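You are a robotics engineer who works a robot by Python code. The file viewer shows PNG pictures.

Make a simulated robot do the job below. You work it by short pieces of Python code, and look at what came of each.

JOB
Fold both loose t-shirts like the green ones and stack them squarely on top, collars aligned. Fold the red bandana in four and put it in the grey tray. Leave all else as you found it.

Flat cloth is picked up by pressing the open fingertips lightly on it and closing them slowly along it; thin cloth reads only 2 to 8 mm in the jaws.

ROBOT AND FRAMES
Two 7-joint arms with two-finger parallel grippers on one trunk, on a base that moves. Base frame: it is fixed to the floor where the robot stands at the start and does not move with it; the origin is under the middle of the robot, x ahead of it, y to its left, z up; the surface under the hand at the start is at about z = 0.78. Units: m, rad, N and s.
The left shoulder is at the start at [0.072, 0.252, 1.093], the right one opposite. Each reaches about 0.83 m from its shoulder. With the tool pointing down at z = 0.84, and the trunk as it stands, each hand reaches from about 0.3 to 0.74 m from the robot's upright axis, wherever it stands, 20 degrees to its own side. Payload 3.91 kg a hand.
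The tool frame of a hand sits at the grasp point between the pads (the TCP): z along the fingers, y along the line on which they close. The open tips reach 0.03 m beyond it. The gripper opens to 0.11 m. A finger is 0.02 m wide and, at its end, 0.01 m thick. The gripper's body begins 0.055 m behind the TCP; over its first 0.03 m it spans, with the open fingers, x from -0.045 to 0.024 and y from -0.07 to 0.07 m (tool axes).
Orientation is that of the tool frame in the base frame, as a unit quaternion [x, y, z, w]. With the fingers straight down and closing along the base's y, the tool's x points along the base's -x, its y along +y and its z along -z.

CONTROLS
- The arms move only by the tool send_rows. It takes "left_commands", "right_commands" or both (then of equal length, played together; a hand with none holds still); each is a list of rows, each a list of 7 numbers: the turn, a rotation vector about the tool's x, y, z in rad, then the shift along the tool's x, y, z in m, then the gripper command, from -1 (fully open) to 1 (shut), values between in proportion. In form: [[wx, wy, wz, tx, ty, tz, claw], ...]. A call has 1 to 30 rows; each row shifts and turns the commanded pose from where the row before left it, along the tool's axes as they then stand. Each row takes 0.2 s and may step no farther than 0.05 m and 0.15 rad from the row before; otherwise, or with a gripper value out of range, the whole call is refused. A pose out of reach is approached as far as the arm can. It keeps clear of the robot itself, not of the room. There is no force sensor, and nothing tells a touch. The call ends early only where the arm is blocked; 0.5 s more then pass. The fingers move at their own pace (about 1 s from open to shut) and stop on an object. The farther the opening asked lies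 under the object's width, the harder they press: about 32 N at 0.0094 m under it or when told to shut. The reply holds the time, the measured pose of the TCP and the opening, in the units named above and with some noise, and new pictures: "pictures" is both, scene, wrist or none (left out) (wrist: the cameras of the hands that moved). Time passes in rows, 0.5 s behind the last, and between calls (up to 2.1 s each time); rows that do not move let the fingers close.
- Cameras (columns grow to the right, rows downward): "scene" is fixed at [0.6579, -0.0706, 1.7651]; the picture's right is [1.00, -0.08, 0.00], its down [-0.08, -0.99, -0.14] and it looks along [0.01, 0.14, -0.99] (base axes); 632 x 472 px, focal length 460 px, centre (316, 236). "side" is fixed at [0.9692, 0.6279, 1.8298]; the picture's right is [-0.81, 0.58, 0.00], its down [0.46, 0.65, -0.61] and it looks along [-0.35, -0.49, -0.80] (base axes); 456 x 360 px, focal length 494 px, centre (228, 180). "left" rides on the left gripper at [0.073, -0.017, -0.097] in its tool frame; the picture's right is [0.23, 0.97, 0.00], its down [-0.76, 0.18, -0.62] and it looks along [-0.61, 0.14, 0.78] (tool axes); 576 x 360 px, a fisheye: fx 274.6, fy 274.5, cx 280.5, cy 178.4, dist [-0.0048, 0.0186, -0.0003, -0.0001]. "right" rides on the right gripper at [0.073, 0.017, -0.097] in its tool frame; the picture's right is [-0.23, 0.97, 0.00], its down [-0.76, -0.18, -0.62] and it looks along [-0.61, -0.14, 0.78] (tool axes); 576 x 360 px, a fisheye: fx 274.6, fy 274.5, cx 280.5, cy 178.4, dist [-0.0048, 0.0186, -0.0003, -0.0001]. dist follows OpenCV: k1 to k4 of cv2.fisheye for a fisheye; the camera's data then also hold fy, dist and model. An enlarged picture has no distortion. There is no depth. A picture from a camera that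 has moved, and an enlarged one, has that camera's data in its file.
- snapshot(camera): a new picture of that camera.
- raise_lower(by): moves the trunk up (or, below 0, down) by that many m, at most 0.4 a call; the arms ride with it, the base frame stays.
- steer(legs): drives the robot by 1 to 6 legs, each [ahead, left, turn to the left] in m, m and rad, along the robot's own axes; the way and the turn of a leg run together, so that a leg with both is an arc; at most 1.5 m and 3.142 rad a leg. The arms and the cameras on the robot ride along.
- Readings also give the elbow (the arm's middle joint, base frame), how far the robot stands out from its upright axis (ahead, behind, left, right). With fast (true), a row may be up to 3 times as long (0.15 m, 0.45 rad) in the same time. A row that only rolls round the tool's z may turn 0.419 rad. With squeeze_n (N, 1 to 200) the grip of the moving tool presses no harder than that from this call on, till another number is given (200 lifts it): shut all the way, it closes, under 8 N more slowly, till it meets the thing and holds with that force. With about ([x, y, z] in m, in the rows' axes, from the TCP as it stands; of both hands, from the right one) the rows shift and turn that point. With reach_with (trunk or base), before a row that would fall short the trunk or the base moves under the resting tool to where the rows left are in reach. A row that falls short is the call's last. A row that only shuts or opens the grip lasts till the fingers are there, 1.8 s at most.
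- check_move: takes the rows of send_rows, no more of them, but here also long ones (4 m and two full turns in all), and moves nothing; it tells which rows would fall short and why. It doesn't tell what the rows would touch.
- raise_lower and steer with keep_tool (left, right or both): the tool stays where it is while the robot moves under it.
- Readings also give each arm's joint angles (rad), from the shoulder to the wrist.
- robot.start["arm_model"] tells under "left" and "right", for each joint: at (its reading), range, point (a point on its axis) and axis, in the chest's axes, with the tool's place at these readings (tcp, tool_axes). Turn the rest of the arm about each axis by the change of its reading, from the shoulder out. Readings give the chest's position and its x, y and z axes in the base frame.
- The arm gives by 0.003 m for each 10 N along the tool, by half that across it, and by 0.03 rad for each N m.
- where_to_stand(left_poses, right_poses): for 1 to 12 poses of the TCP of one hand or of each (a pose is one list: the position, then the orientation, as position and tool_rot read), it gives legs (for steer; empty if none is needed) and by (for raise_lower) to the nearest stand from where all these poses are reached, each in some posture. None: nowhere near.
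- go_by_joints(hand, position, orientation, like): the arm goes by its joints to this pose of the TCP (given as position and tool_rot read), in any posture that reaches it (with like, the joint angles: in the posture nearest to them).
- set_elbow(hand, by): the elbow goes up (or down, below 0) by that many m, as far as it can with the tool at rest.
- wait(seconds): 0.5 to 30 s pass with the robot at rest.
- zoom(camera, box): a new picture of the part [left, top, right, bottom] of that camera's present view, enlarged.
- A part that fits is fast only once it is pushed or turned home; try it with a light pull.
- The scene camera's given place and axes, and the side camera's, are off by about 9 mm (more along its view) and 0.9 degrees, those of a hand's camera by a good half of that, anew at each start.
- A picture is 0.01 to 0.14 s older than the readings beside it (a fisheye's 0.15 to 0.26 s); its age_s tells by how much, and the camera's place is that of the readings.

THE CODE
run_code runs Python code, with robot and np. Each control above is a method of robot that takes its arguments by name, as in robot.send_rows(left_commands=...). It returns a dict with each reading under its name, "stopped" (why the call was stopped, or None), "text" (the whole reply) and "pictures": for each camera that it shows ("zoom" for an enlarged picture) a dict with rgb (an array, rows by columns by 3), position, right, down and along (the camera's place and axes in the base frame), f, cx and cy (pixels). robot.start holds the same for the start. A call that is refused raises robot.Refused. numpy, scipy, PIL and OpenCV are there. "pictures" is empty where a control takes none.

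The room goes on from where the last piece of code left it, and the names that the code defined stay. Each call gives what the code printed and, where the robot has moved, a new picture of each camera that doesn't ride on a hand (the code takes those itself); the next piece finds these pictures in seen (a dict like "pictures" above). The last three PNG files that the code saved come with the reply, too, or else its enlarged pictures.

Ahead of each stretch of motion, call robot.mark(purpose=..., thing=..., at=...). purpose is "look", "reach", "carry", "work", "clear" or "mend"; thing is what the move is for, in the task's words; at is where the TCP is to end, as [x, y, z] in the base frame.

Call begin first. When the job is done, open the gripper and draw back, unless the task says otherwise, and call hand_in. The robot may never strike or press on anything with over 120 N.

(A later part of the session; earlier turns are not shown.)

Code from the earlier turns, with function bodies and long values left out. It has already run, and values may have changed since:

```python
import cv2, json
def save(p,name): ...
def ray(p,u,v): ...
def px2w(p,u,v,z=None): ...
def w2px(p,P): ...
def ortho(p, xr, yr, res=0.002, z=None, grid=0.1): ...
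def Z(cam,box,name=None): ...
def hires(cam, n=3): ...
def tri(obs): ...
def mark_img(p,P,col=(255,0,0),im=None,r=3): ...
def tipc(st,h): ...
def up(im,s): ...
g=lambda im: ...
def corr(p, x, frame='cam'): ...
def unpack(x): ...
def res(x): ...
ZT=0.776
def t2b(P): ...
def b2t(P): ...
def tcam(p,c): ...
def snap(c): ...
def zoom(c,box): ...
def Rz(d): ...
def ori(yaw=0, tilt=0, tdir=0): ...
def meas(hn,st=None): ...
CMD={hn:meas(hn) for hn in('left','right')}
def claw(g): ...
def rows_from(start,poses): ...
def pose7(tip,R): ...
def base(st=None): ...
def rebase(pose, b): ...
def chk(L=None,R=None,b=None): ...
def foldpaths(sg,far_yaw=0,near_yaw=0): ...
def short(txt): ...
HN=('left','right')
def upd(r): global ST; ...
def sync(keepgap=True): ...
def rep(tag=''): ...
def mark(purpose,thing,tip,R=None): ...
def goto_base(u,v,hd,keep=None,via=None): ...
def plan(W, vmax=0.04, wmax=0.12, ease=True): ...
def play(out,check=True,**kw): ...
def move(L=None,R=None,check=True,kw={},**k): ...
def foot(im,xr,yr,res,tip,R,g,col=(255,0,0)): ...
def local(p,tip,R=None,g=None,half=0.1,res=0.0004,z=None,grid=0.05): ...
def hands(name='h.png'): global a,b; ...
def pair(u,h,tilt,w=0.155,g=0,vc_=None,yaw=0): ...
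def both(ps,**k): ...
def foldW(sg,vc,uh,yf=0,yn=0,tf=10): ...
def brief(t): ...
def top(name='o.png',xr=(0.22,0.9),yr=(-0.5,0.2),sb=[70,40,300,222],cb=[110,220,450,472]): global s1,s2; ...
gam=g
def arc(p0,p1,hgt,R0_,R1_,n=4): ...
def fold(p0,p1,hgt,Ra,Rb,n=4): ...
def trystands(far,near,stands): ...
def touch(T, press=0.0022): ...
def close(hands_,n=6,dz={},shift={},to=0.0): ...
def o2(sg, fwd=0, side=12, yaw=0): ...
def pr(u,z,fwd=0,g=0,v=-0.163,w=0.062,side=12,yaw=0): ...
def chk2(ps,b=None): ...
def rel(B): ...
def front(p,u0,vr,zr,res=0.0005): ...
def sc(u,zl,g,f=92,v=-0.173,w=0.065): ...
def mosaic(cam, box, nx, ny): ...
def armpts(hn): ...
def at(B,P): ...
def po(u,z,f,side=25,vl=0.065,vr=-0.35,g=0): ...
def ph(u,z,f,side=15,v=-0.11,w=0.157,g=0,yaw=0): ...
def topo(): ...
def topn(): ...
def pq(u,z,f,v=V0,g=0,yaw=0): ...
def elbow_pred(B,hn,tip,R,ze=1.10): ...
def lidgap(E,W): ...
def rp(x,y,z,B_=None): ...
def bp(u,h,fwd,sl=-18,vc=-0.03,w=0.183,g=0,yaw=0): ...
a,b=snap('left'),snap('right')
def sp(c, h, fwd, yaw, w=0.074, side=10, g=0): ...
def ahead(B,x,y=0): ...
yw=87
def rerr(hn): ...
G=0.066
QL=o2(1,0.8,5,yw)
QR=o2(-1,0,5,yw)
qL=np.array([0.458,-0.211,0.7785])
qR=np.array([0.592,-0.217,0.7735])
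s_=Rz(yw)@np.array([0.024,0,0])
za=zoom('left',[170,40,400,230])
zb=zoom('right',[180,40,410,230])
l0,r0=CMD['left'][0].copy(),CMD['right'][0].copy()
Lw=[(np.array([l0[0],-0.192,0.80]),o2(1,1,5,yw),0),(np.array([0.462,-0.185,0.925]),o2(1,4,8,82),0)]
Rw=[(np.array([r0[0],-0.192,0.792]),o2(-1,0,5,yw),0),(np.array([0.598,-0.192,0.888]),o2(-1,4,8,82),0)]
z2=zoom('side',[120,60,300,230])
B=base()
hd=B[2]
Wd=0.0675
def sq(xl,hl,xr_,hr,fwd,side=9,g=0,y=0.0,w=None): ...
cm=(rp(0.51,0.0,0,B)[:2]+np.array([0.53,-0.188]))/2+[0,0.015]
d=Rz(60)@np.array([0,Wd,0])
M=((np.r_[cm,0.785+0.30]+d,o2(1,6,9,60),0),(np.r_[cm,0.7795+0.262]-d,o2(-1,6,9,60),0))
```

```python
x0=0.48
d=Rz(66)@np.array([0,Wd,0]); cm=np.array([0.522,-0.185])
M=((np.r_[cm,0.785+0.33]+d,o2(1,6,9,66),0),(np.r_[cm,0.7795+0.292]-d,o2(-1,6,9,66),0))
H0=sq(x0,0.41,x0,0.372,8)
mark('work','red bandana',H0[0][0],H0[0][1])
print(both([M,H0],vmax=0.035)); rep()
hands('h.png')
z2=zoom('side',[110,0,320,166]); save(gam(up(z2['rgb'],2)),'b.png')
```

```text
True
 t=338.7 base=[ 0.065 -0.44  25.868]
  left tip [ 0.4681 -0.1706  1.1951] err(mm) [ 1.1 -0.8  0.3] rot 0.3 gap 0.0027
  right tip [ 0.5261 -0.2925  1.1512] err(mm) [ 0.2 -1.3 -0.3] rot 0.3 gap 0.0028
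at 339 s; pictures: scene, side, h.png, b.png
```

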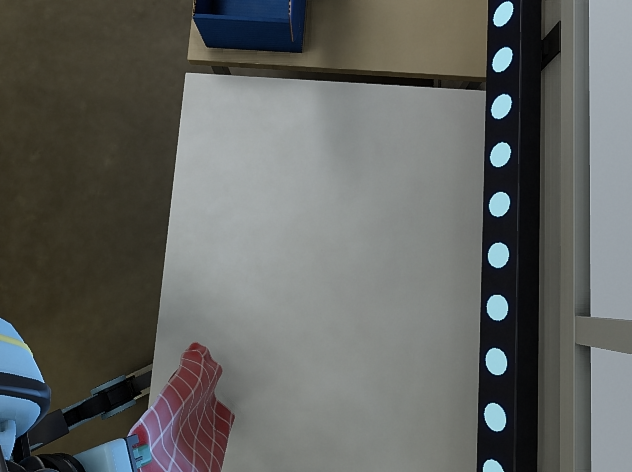

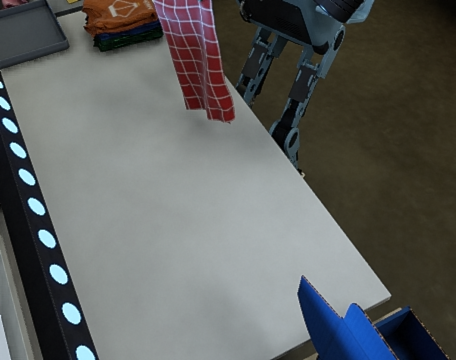

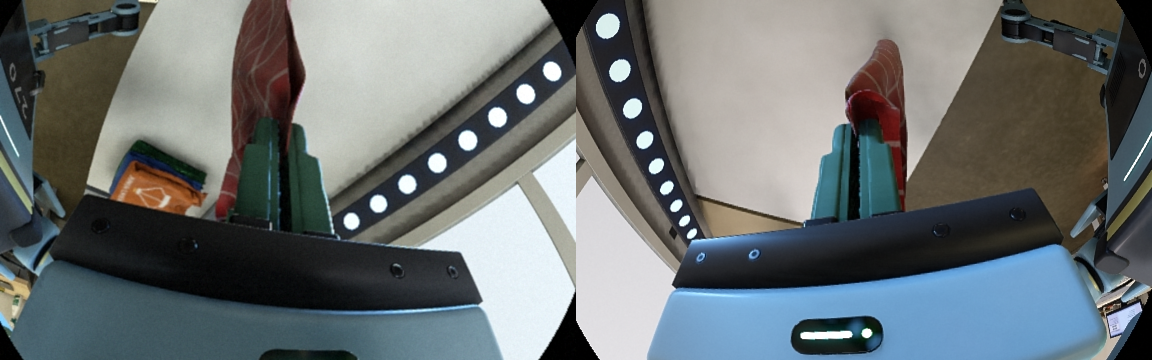

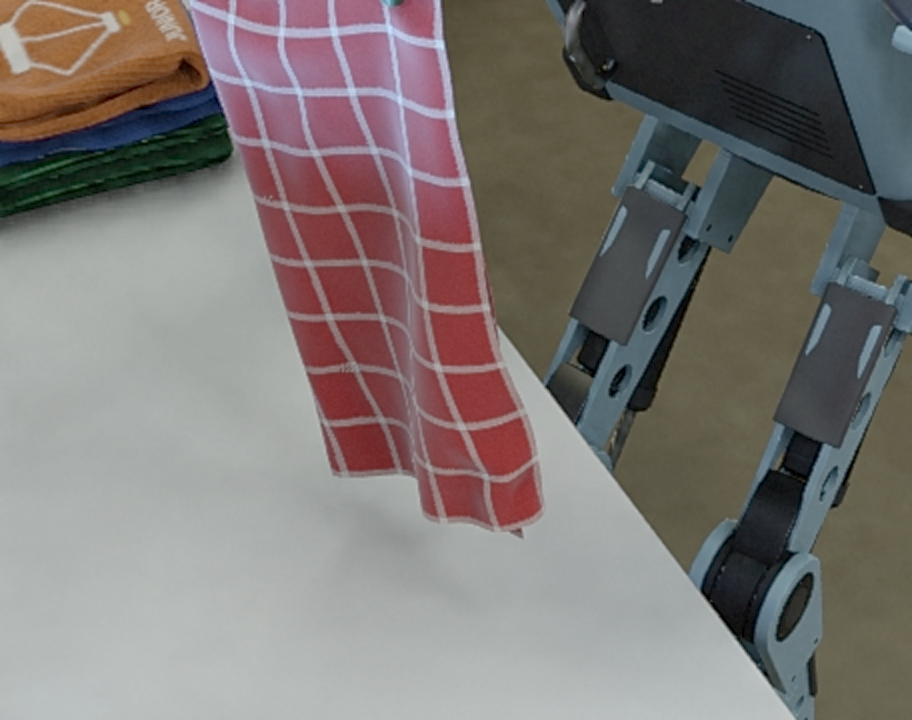

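```python
z2=zoom('side',[140,0,280,135]); z1=zoom('scene',[110,330,260,472])
save(np.hstack([gam(up(z2['rgb'],2)[:720]),gam(up(z1['rgb'],720/472)[:720])]),'b.png')
za=zoom('left',[180,0,380,230]); zb=zoom('right',[200,10,400,230])
save(np.hstack([gam(za['rgb']),gam(zb['rgb'])]),'c.png')
```

```text
at 340 s; pictures: b.png, c.png
```

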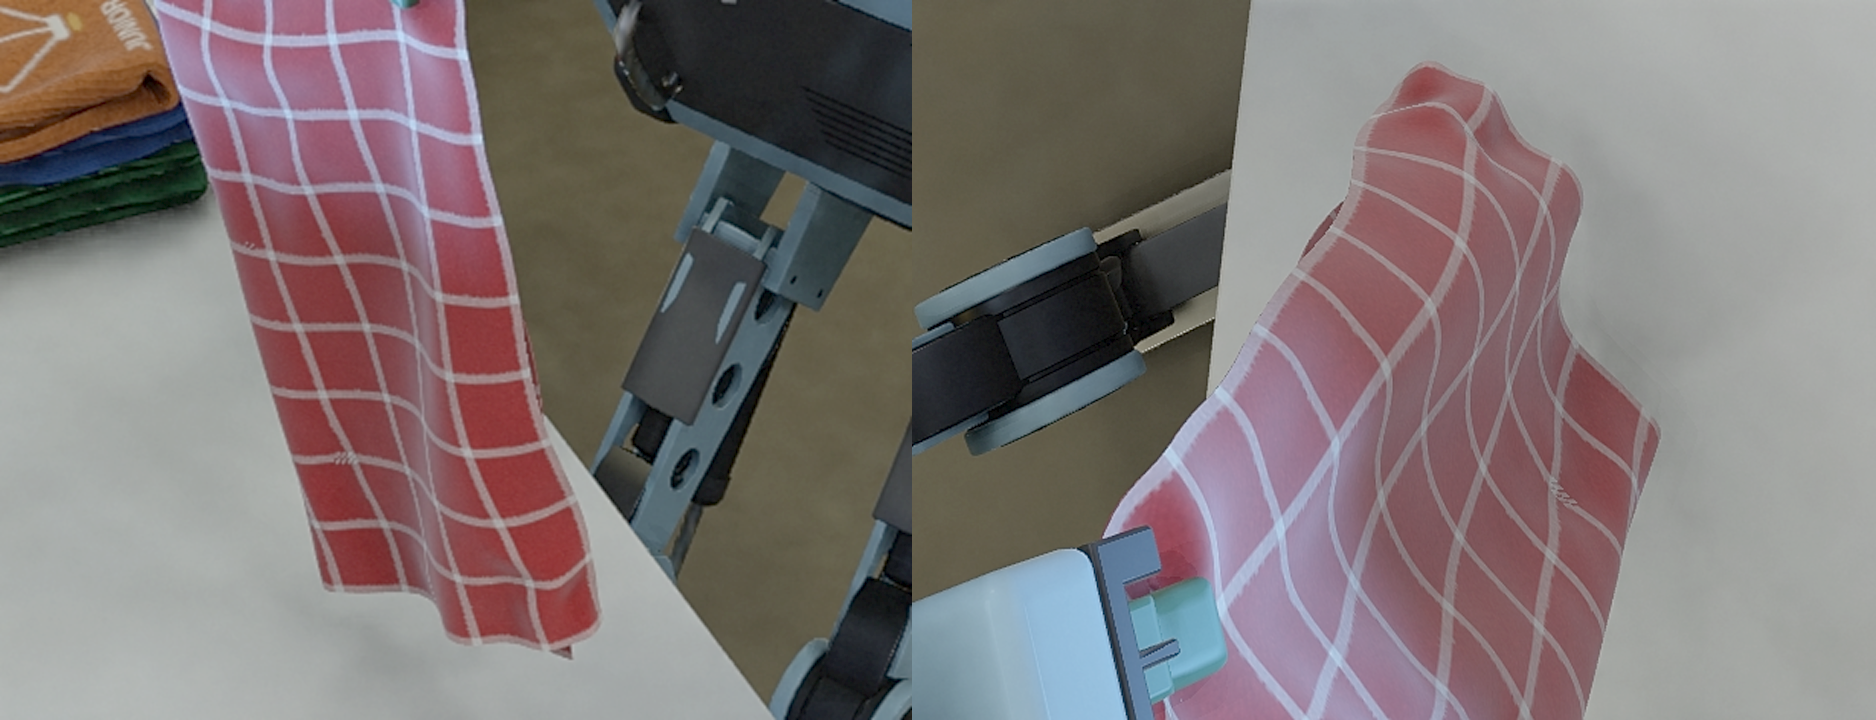

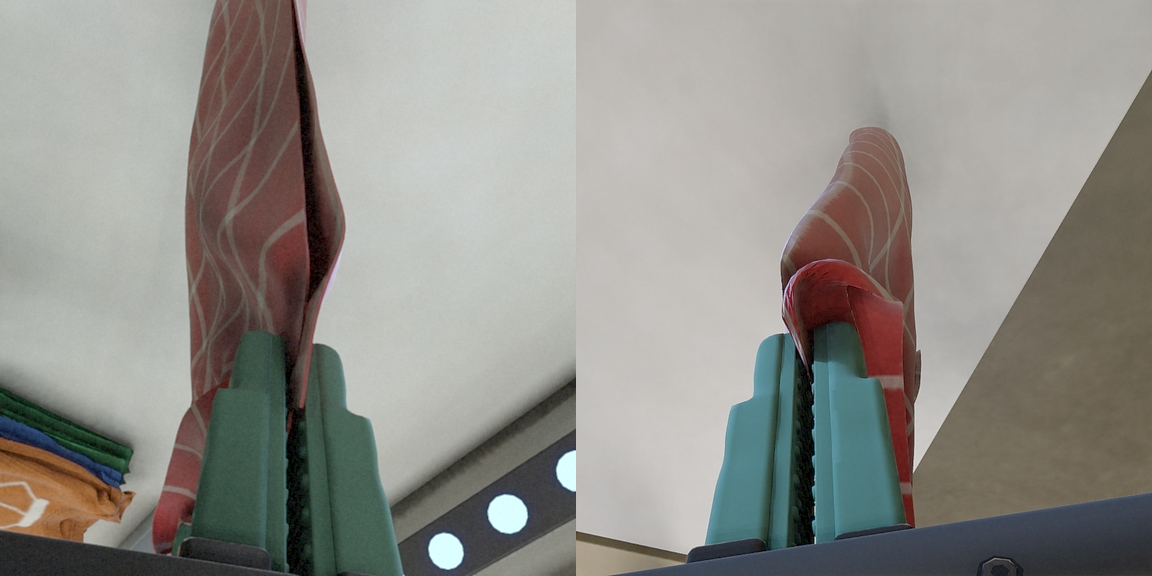

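```python
s=720/472
def torob(p): return (Rz(-B[2])@(p-np.array([B[0],B[1],0]))).round(3)
for n_,(x,y),(x2,y2) in [('fold corner',(1657,428),(325,590)),('line6',(1577,346),(402,590)),('line8',(1562,163),(468,642)),('line9',(1490,90),(540,648)),('open corner',(1425,62),(598,625)),('top line1 at left',(1222,612),(410,42))]:
    q,e=tri([(z1,(x-912)/s,y/s),(z2,x2/2,y2/2)]); print(n_,torob(q),e.round(4))
print(torob(meas('left')[0]),torob(meas('right')[0]))
```

```text
fold corner [0.505 0.005 0.821] [0.0012 0.0012]
line6 [0.49  0.046 0.834] [0.0007 0.0007]
line8 [0.515 0.113 0.855] [0.0016 0.0016]
line9 [0.5   0.148 0.861] [0.0014 0.0014]
open corner [0.482 0.169 0.874] [0.0014 0.0014]
top line1 at left [0.478 0.061 1.165] [0.0007 0.0007]
[0.481 0.066 1.195] [ 0.48  -0.069  1.151]
at 340 s; pictures: none, as the robot has not moved
```

```python
H1=sq(x0,0.376,x0,0.372,8,w=0.069)
mark('work','red bandana',H1[0][0],H1[0][1])
print(both([H1],vmax=0.012)); rep()
z2=zoom('side',[130,0,270,135]); z1=zoom('scene',[110,330,260,472])
save(np.hstack([gam(up(z2['rgb'],2)[:720]),gam(up(z1['rgb'],720/472)[:720])]),'b.png')
```

```text
True
 t=341.1 base=[ 0.065 -0.44  25.868]
  left tip [ 0.4672 -0.1692  1.1615] err(mm) [ 0.9 -0.8  0.7] rot 0.2 gap 0.0026
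  right tip [ 0.5266 -0.2934  1.1507] err(mm) [ 0.1 -0.9 -0.8] rot 0.2 gap 0.0028
at 341 s; pictures: scene, side, b.png
```

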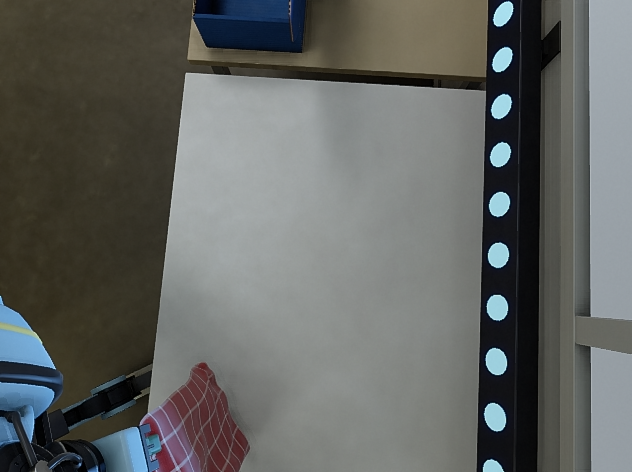

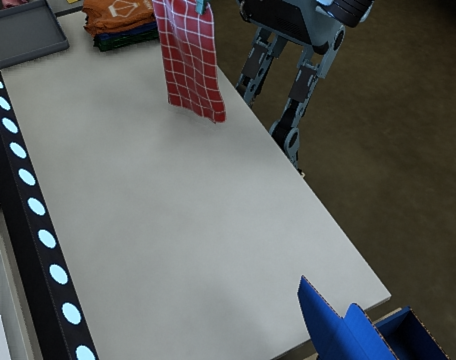

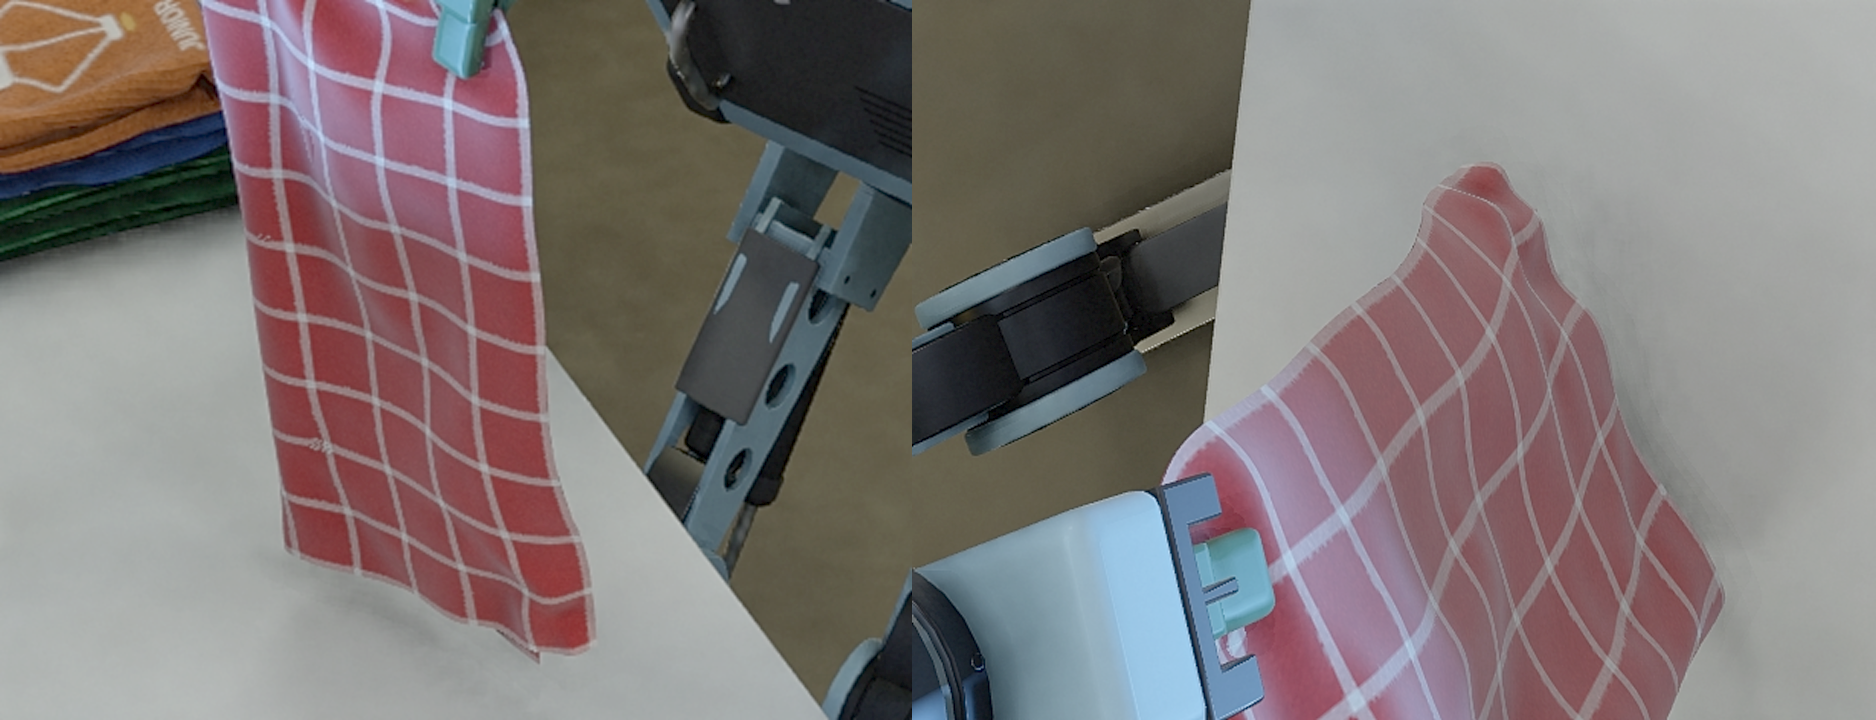

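```python
for n_,(x,y),(x2,y2) in [('fold corner',(1723,592),(286,548)),('line6',(1663,488),(358,571)),('line8',(1579,305),(472,623)),('line9',(1537,212),(535,648)),('open corner',(1480,163),(594,645))]:
    q,e=tri([(z1,(x-912)/s,y/s),(z2,x2/2,y2/2)]); print(n_,torob(q),e.round(4))
```

```text
fold corner [ 0.506 -0.063  0.814] [0.0013 0.0013]
line6 [ 0.498 -0.017  0.816] [0.0006 0.0006]
line8 [0.492 0.059 0.818] [0.0008 0.0008]
line9 [0.489 0.098 0.82 ] [0.0001 0.0001]
open corner [0.475 0.125 0.827] [0.0018 0.0018]
at 341 s; pictures: none, as the robot has not moved
```

```python
Wd=0.069
A1=sq(0.527,0.338,0.527,0.340,12); A2=sq(0.788,0.148,0.788,0.150,34)
mark('work','red bandana',A2[0][0],A2[0][1])
print(both([A1,A2],vmax=0.03)); rep()
def orob(p,xr,yr,res=0.0005,z=None,grid=0.05):
    # ortho view in the robot frame B: x up, y left
    z=ZT+0.002 if z is None else z
    xs=np.arange(xr[1],xr[0],-res); ys=np.arange(yr[1],yr[0],-res); X,Y=np.meshgrid(xs,ys,indexing='ij')
    P=np.stack([X,Y,np.zeros_like(X)],-1)@Rz(B[2]).T+np.array([B[0],B[1],z])
    uv=w2px(p,P).astype(np.float32); im=gam(cv2.remap(np.ascontiguousarray(p['rgb']),uv[...,0],uv[...,1],cv2.INTER_CUBIC)).copy(); ov=im.copy()
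    for x in np.arange(np.ceil(xr[0]/grid)*grid,xr[1],grid):
        r=int(round((xr[1]-x)/res)); cv2.line(ov,(0,r),(im.shape[1],r),(255,255,0),1); cv2.putText(ov,'%.2f'%x,(2,r-2),0,0.4,(255,255,0),1); cv2.putText(im,'%.2f'%x,(2,r-2),0,0.4,(255,255,0),1)
    for y in np.arange(np.ceil(yr[0]/grid)*grid,yr[1],grid):
        c=int(round((yr[1]-y)/res)); cv2.line(ov,(c,0),(c,im.shape[0]),(255,255,0),1); cv2.putText(ov,'%.2f'%y,(c+2,12),0,0.4,(255,255,0),1); cv2.putText(im,'%.2f'%y,(c+2,12),0,0.4,(255,255,0),1)
    return cv2.addWeighted(im,0.65,ov,0.35,0)
def look4(xr=(0.48,0.82),yr=(-0.16,0.18),res=0.00075):
    global a,b,z1,z2
    z2=zoom('side',[90,70,260,204]); z1=zoom('scene',[190,310,400,472]); a,b=snap('left'),snap('right')
    save(np.hstack([orob(p,xr,yr,res) for p in (z1,z2,a,b)]),'o.png')
    save(np.hstack([gam(up(z2['rgb'],1.6)[:570]),gam(up(z1['rgb'],576/472)[:570])]),'b.png')
    save(np.hstack([a['rgb'],b['rgb']]),'h.png')
look4()
```

```text
True
 t=344.4 base=[ 0.064 -0.44  25.868]
  left tip [ 0.7427 -0.0334  0.9324] err(mm) [-0.8  0.6 -0.4] rot 0.2 gap 0.0027
  right tip [ 0.8037 -0.1595  0.9297] err(mm) [ 0.  -1.3  0.2] rot 0.4 gap 0.0028
at 344 s; pictures: scene, side, o.png, b.png, h.png
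```

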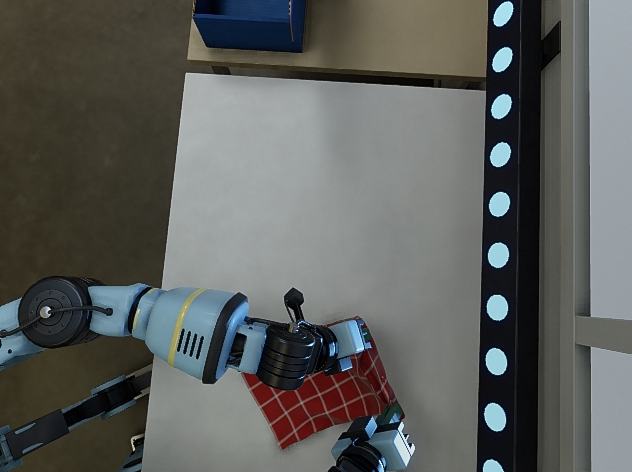

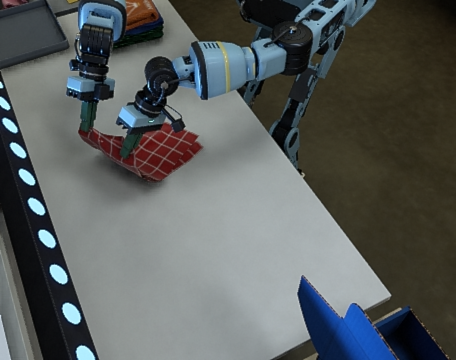

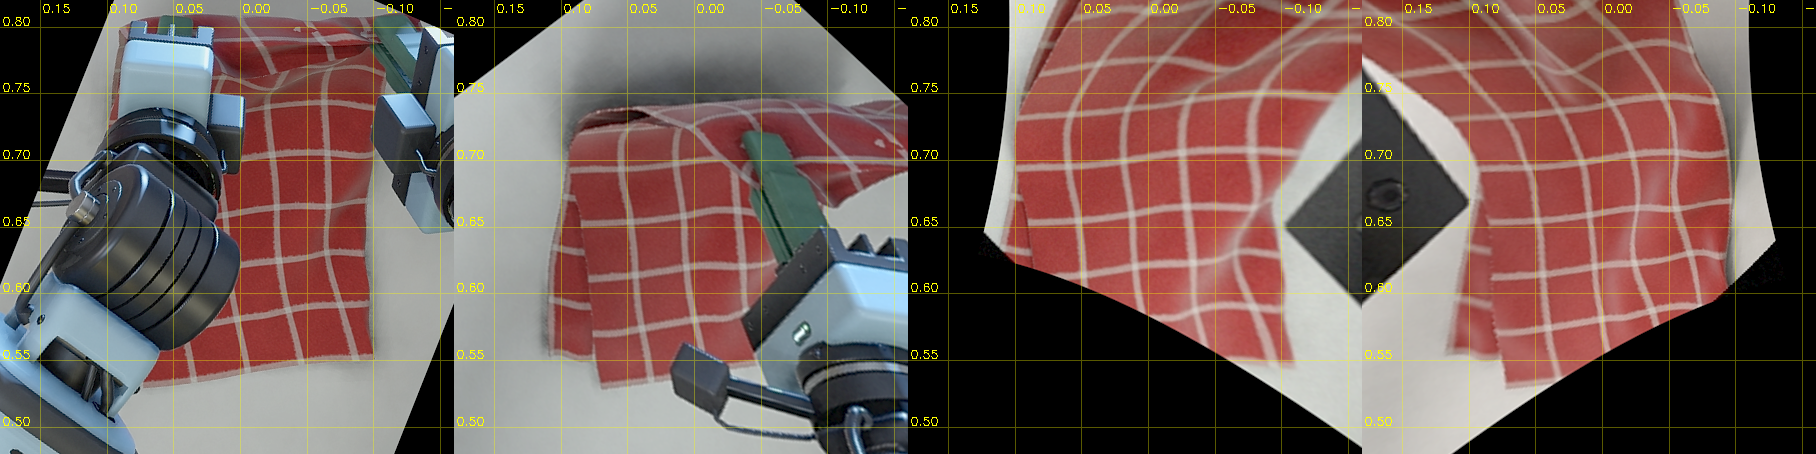

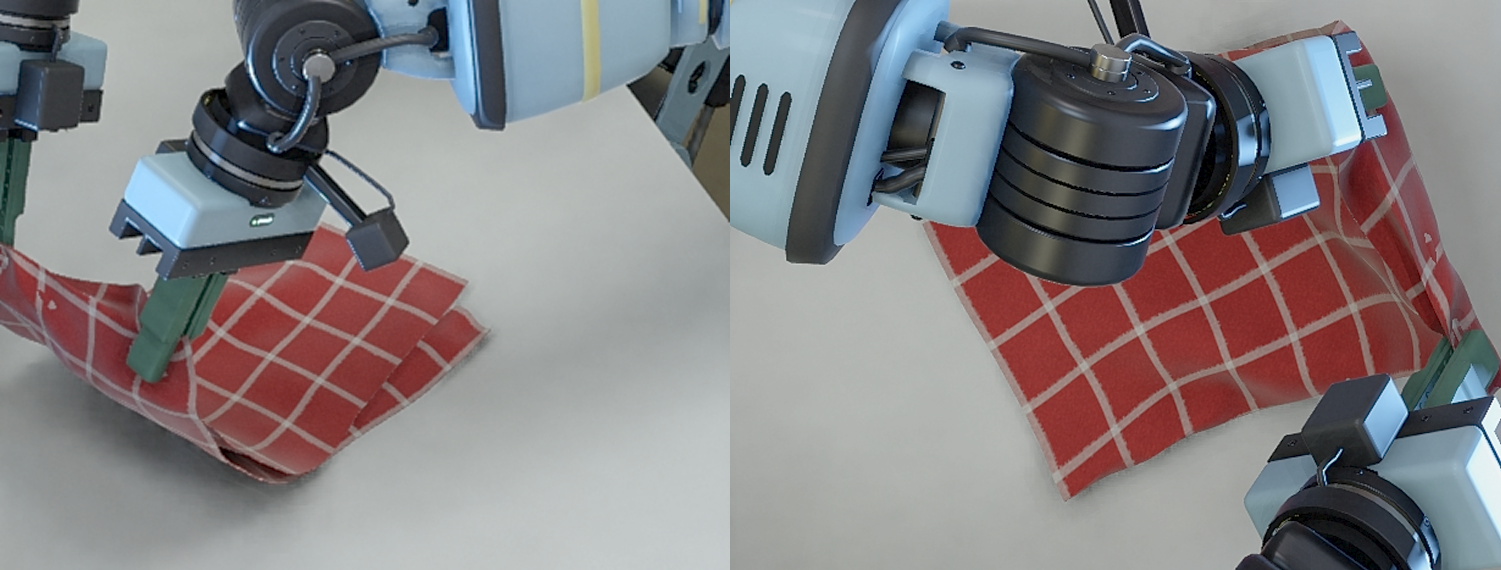

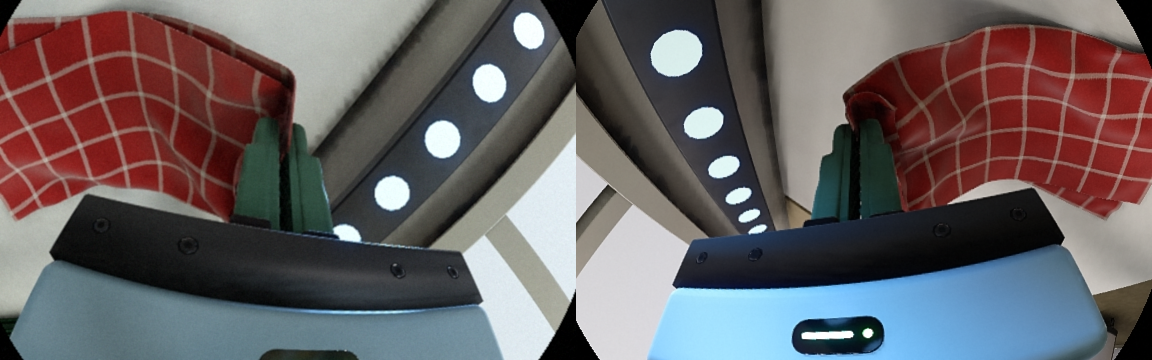

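```python
A3=sq(0.592,0.293,0.592,0.295,14)
mark('mend','red bandana',A3[0][0],A3[0][1])
print(both([A3],vmax=0.03)); rep()
look4(xr=(0.45,0.79))
```

```text
True
 t=346.7 base=[ 0.064 -0.44  25.868]
  left tip [ 0.5671 -0.1196  1.0786] err(mm) [-0.  -0.1  0.8] rot 0.4 gap 0.0027
  right tip [ 0.6276 -0.2447  1.0747] err(mm) [ 0.2 -1.   0.2] rot 0.4 gap 0.0028
at 347 s; pictures: scene, side, o.png, b.png, h.png
```

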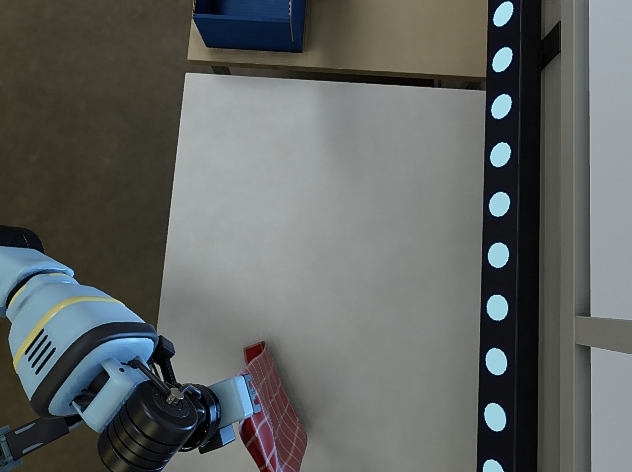

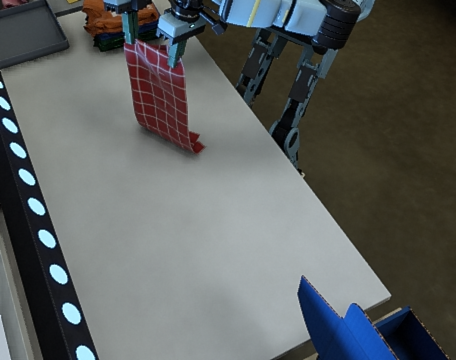

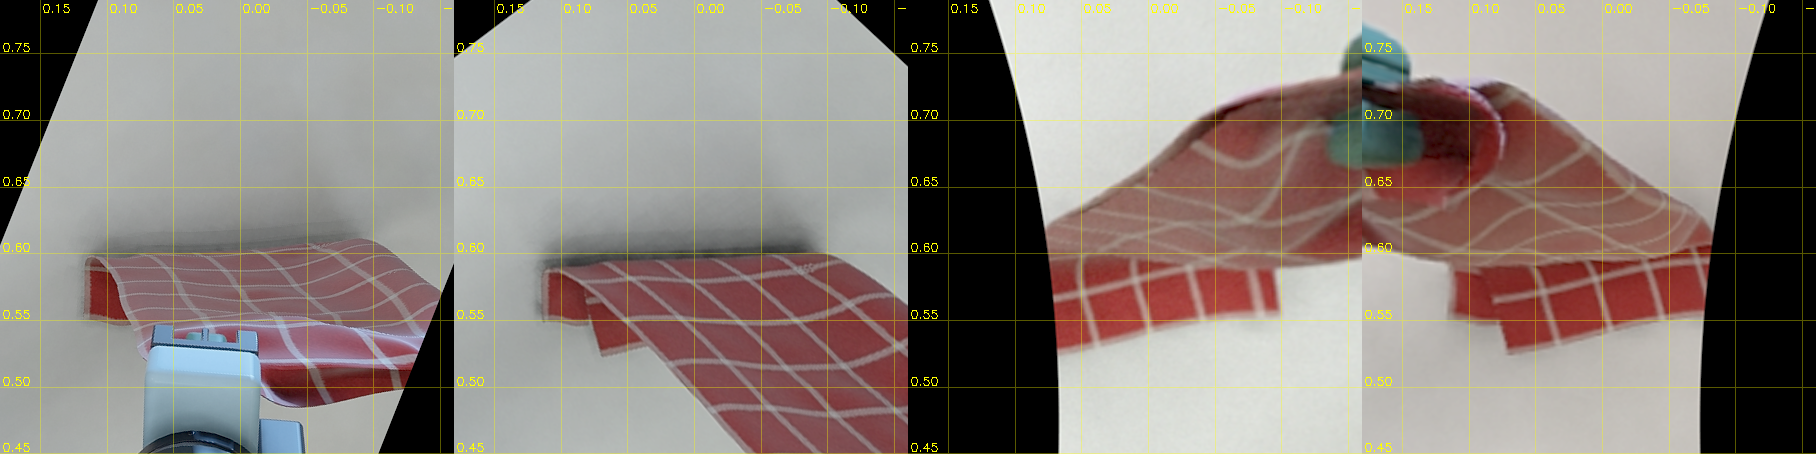

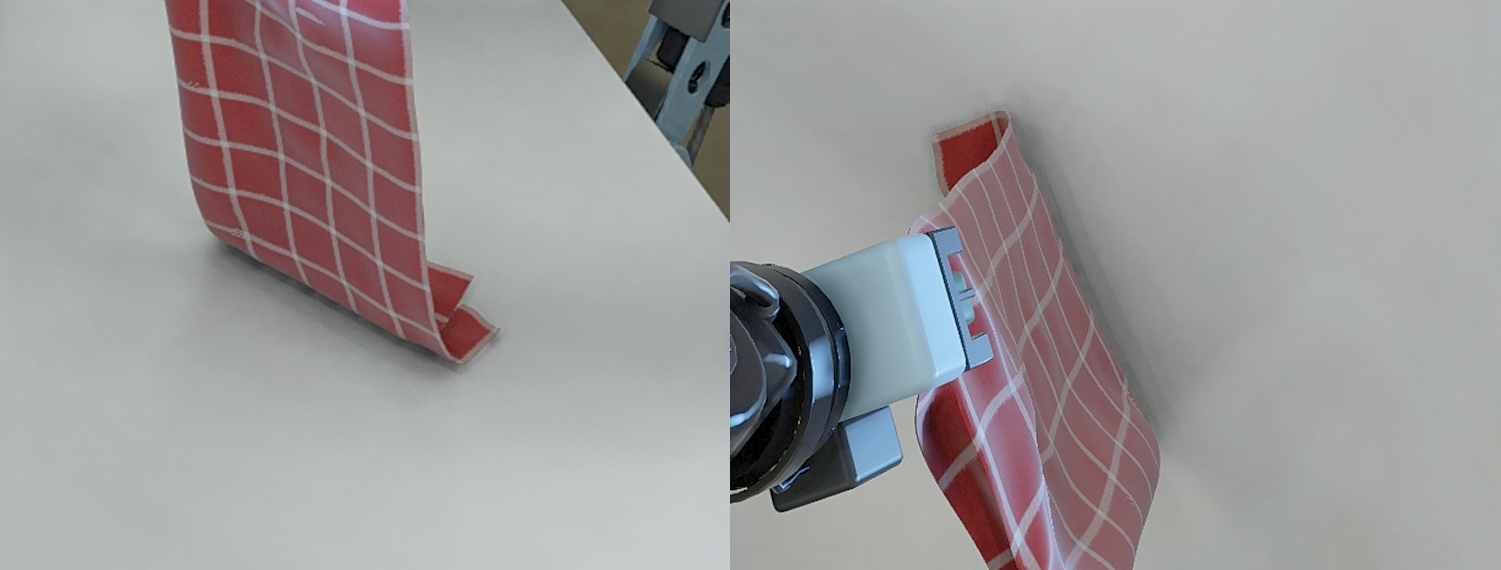

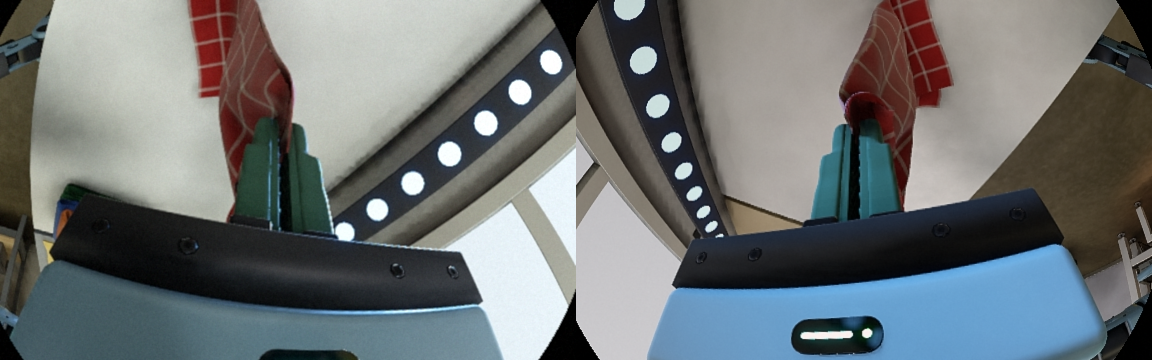

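```python
z2=zoom('side',[110,10,220,100]); z1=zoom('scene',[215,350,300,472])
save(np.hstack([gam(up(z2['rgb'],2)[:720]),gam(up(z1['rgb'],720/472)[:720])]),'b.png')
za=zoom('left',[170,0,330,230]); zb=zoom('right',[250,0,410,230])
save(np.hstack([gam(up(za['rgb'],1.4)),gam(up(zb['rgb'],1.4))]),'c.png')
```

```text
at 348 s; pictures: b.png, c.png
```

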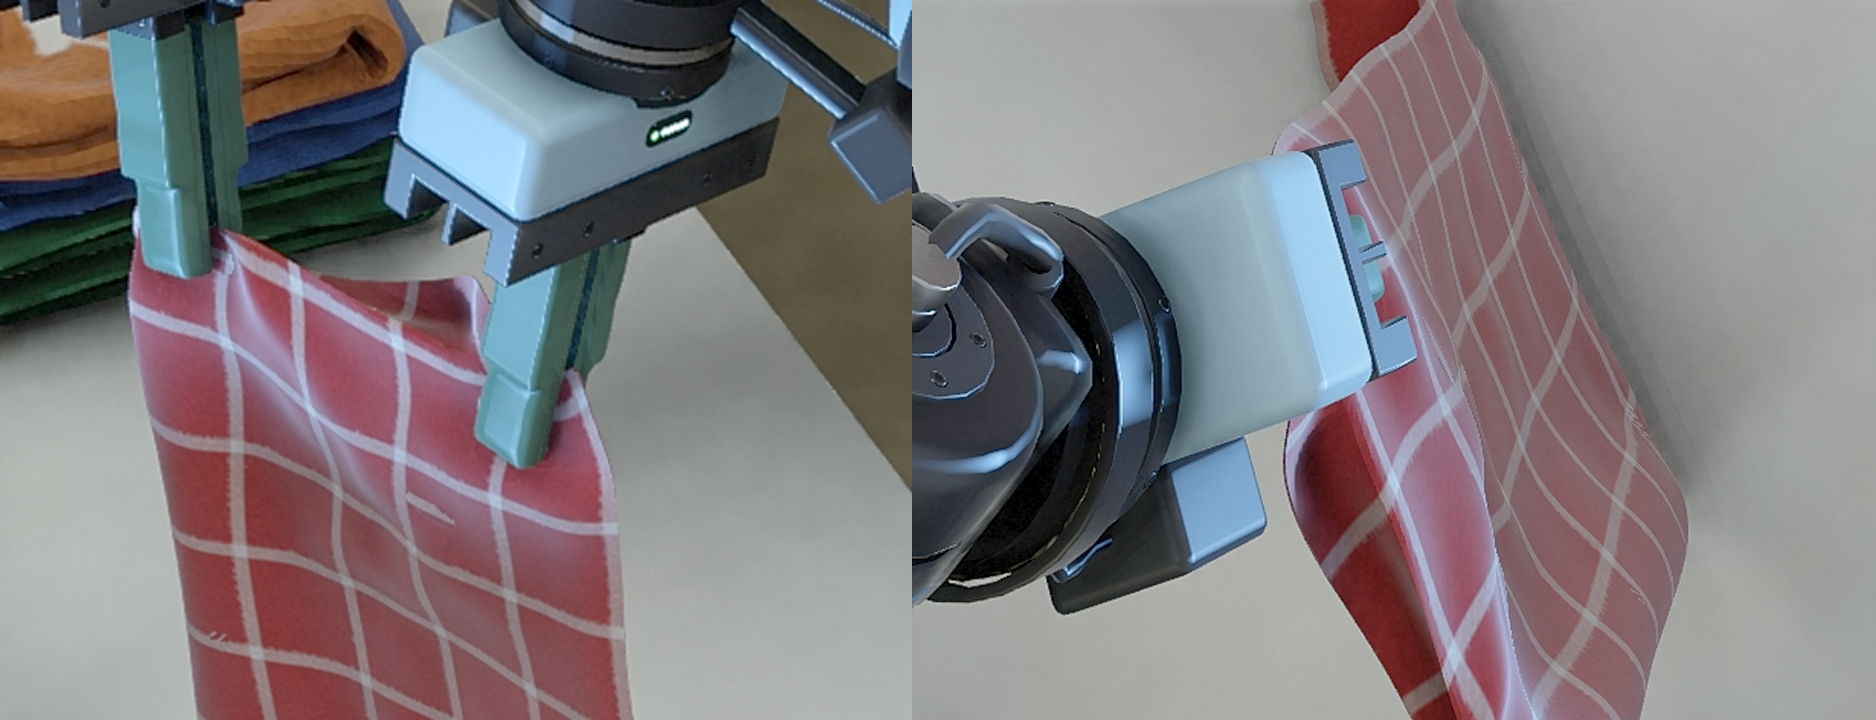

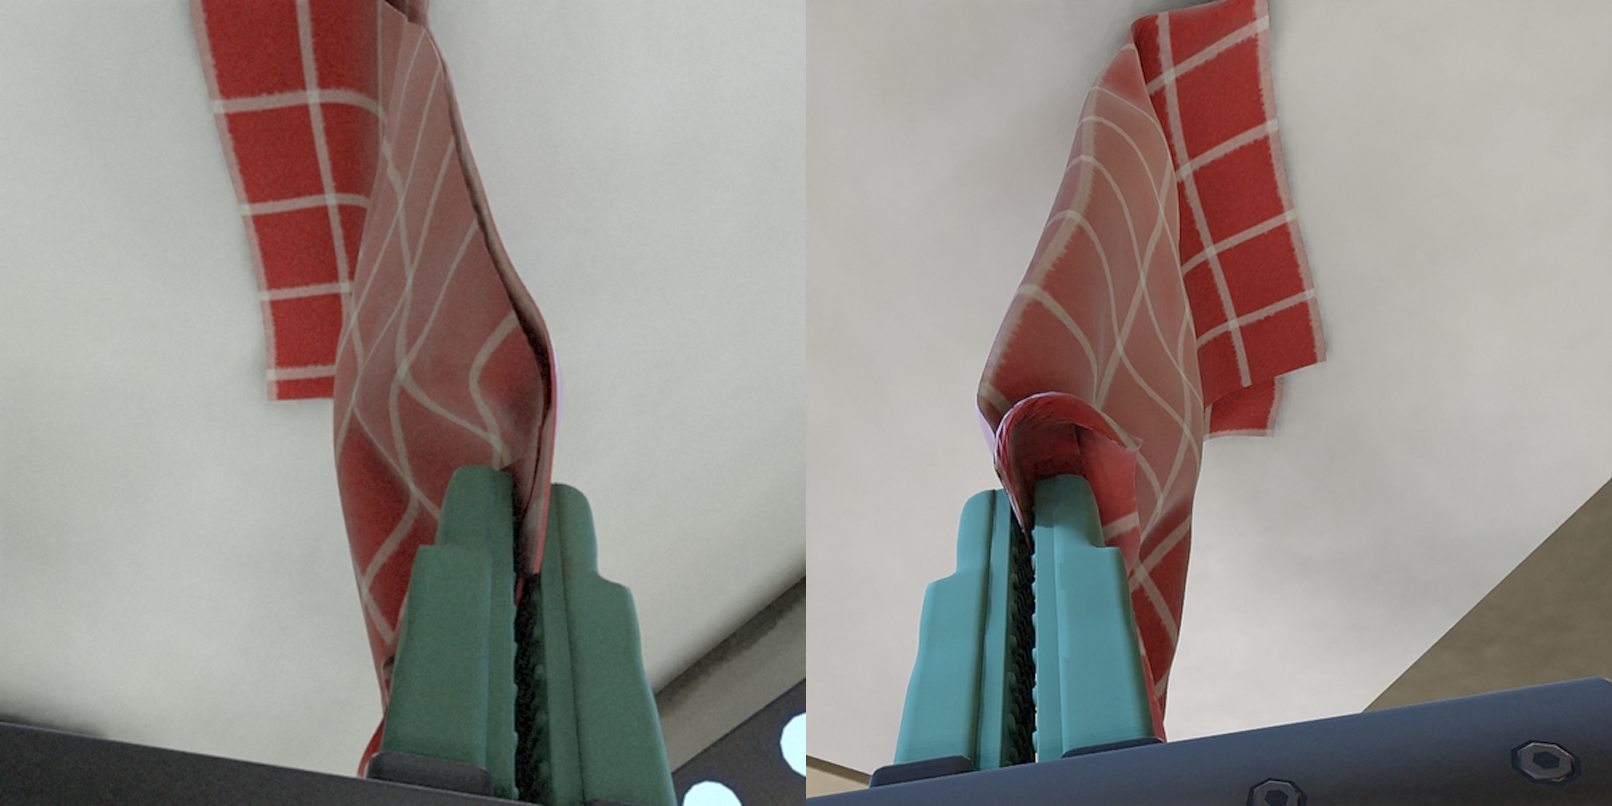

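```python
path=[sq(0.685,0.215,0.685,0.217,22),sq(0.752,0.15,0.756,0.15,26),sq(0.696,0.112,0.708,0.108,19,y=-0.005),sq(0.646,0.064,0.661,0.061,11,side=7,y=-0.012),sq(0.612,0.032,0.629,0.030,6,side=6,y=-0.016)]
mark('work','red bandana',path[-1][0][0],path[-1][0][1])
print(both(path,vmax=0.03)); rep()
look4(xr=(0.47,0.81),yr=(-0.17,0.17))
```

```text
True
 t=351.0 base=[ 0.065 -0.44  25.868]
  left tip [ 0.5919 -0.126   0.8166] err(mm) [-0.2 -0.8 -0.2] rot 0.4 gap 0.0027
  right tip [ 0.6677 -0.2428  0.8091] err(mm) [ 0.1 -0.8 -0.4] rot 0.1 gap 0.0028
at 351 s; pictures: scene, side, o.png, b.png, h.png
```

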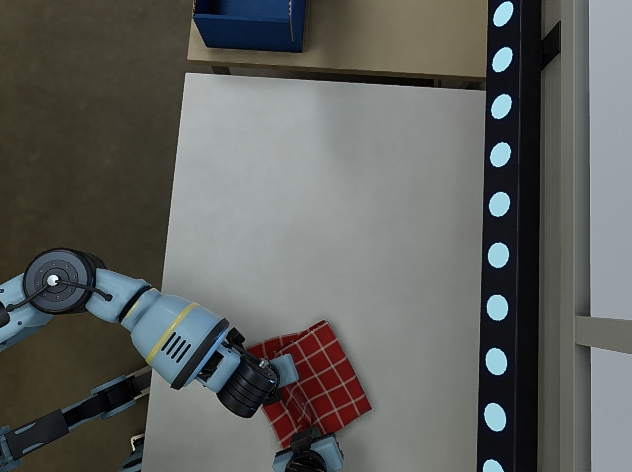

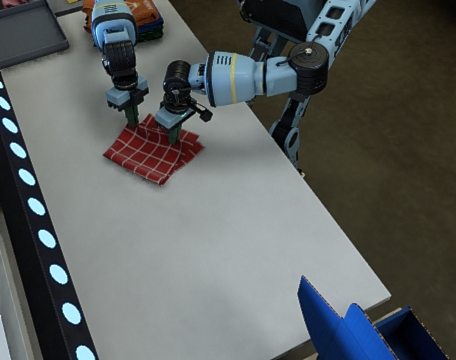

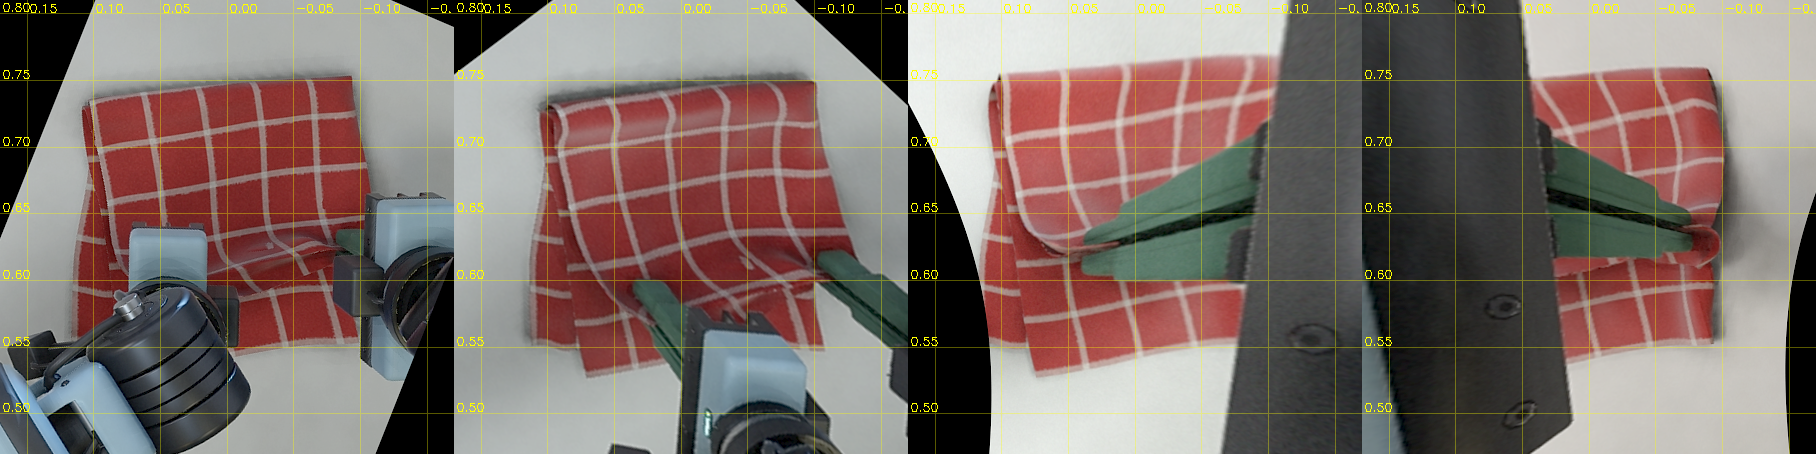

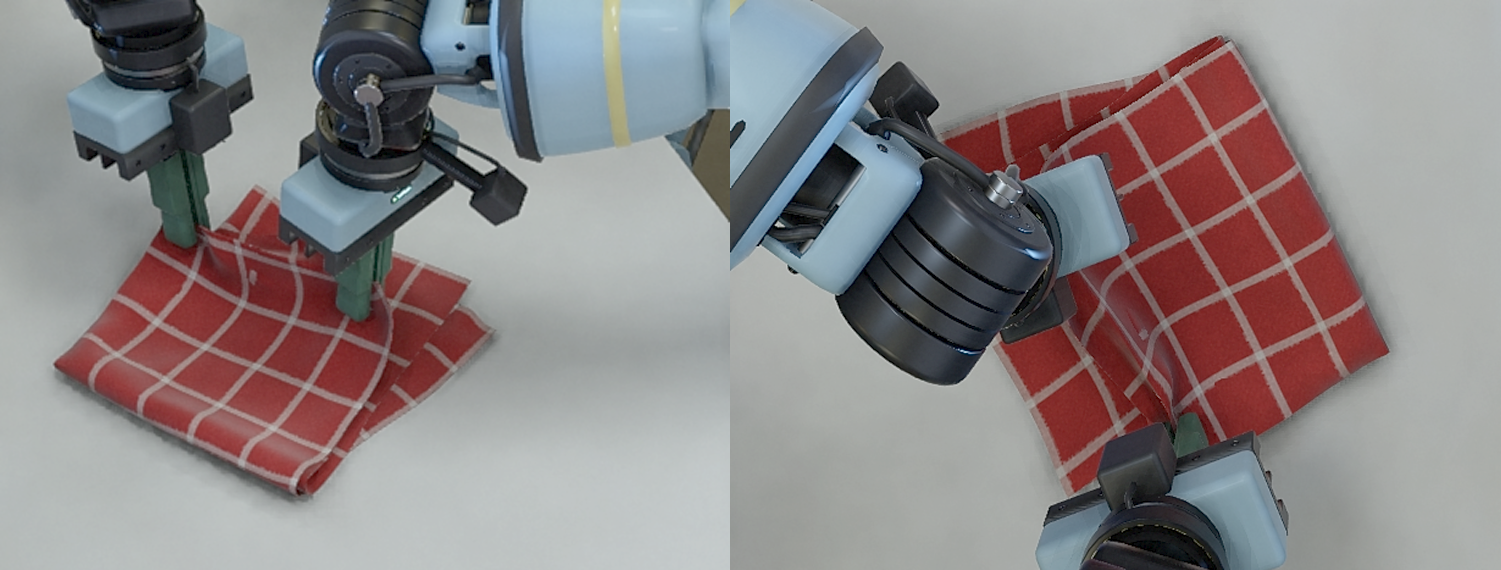

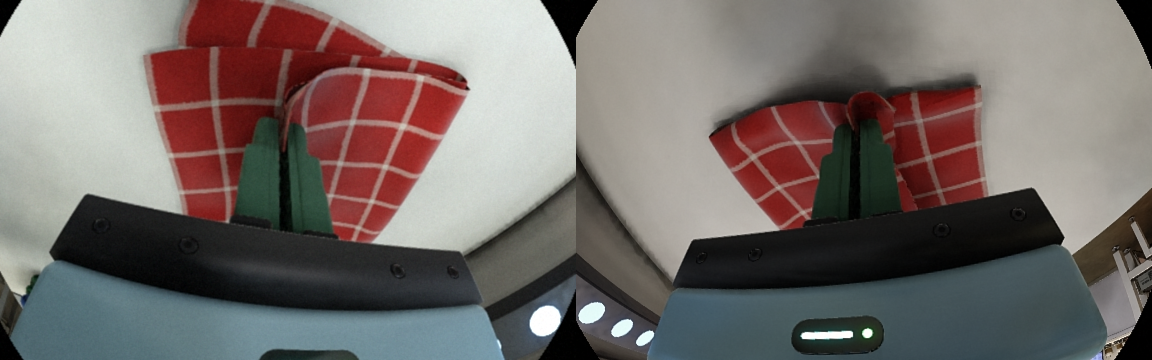

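```python
D0=sq(0.595,0.021,0.617,0.02,4,side=5,y=-0.016)
mark('work','red bandana',D0[0][0],D0[0][1])
print(both([D0],vmax=0.015))
D1=sq(0.573,0.022,0.595,0.021,3,side=5,y=-0.016,g=0.055); D2=sq(0.565,0.075,0.585,0.075,3,side=8,y=-0.016,g=0.055)
mark('clear','red bandana',D2[0][0],D2[0][1])
print(both([D1],vmax=0.006)); print(both([D2],vmax=0.025)); rep()
look4(xr=(0.47,0.81),yr=(-0.17,0.17))
```

```text
True
True
True
 t=354.3 base=[ 0.064 -0.44  25.868]
  left tip [ 0.5493 -0.1454  0.8603] err(mm) [-0.5  0.3  0.5] rot 0.6 gap 0.0548
  right tip [ 0.6281 -0.2618  0.8542] err(mm) [ 0.  -0.7 -0.3] rot 0.2 gap 0.0546
at 354 s; pictures: scene, side, o.png, b.png, h.png
```

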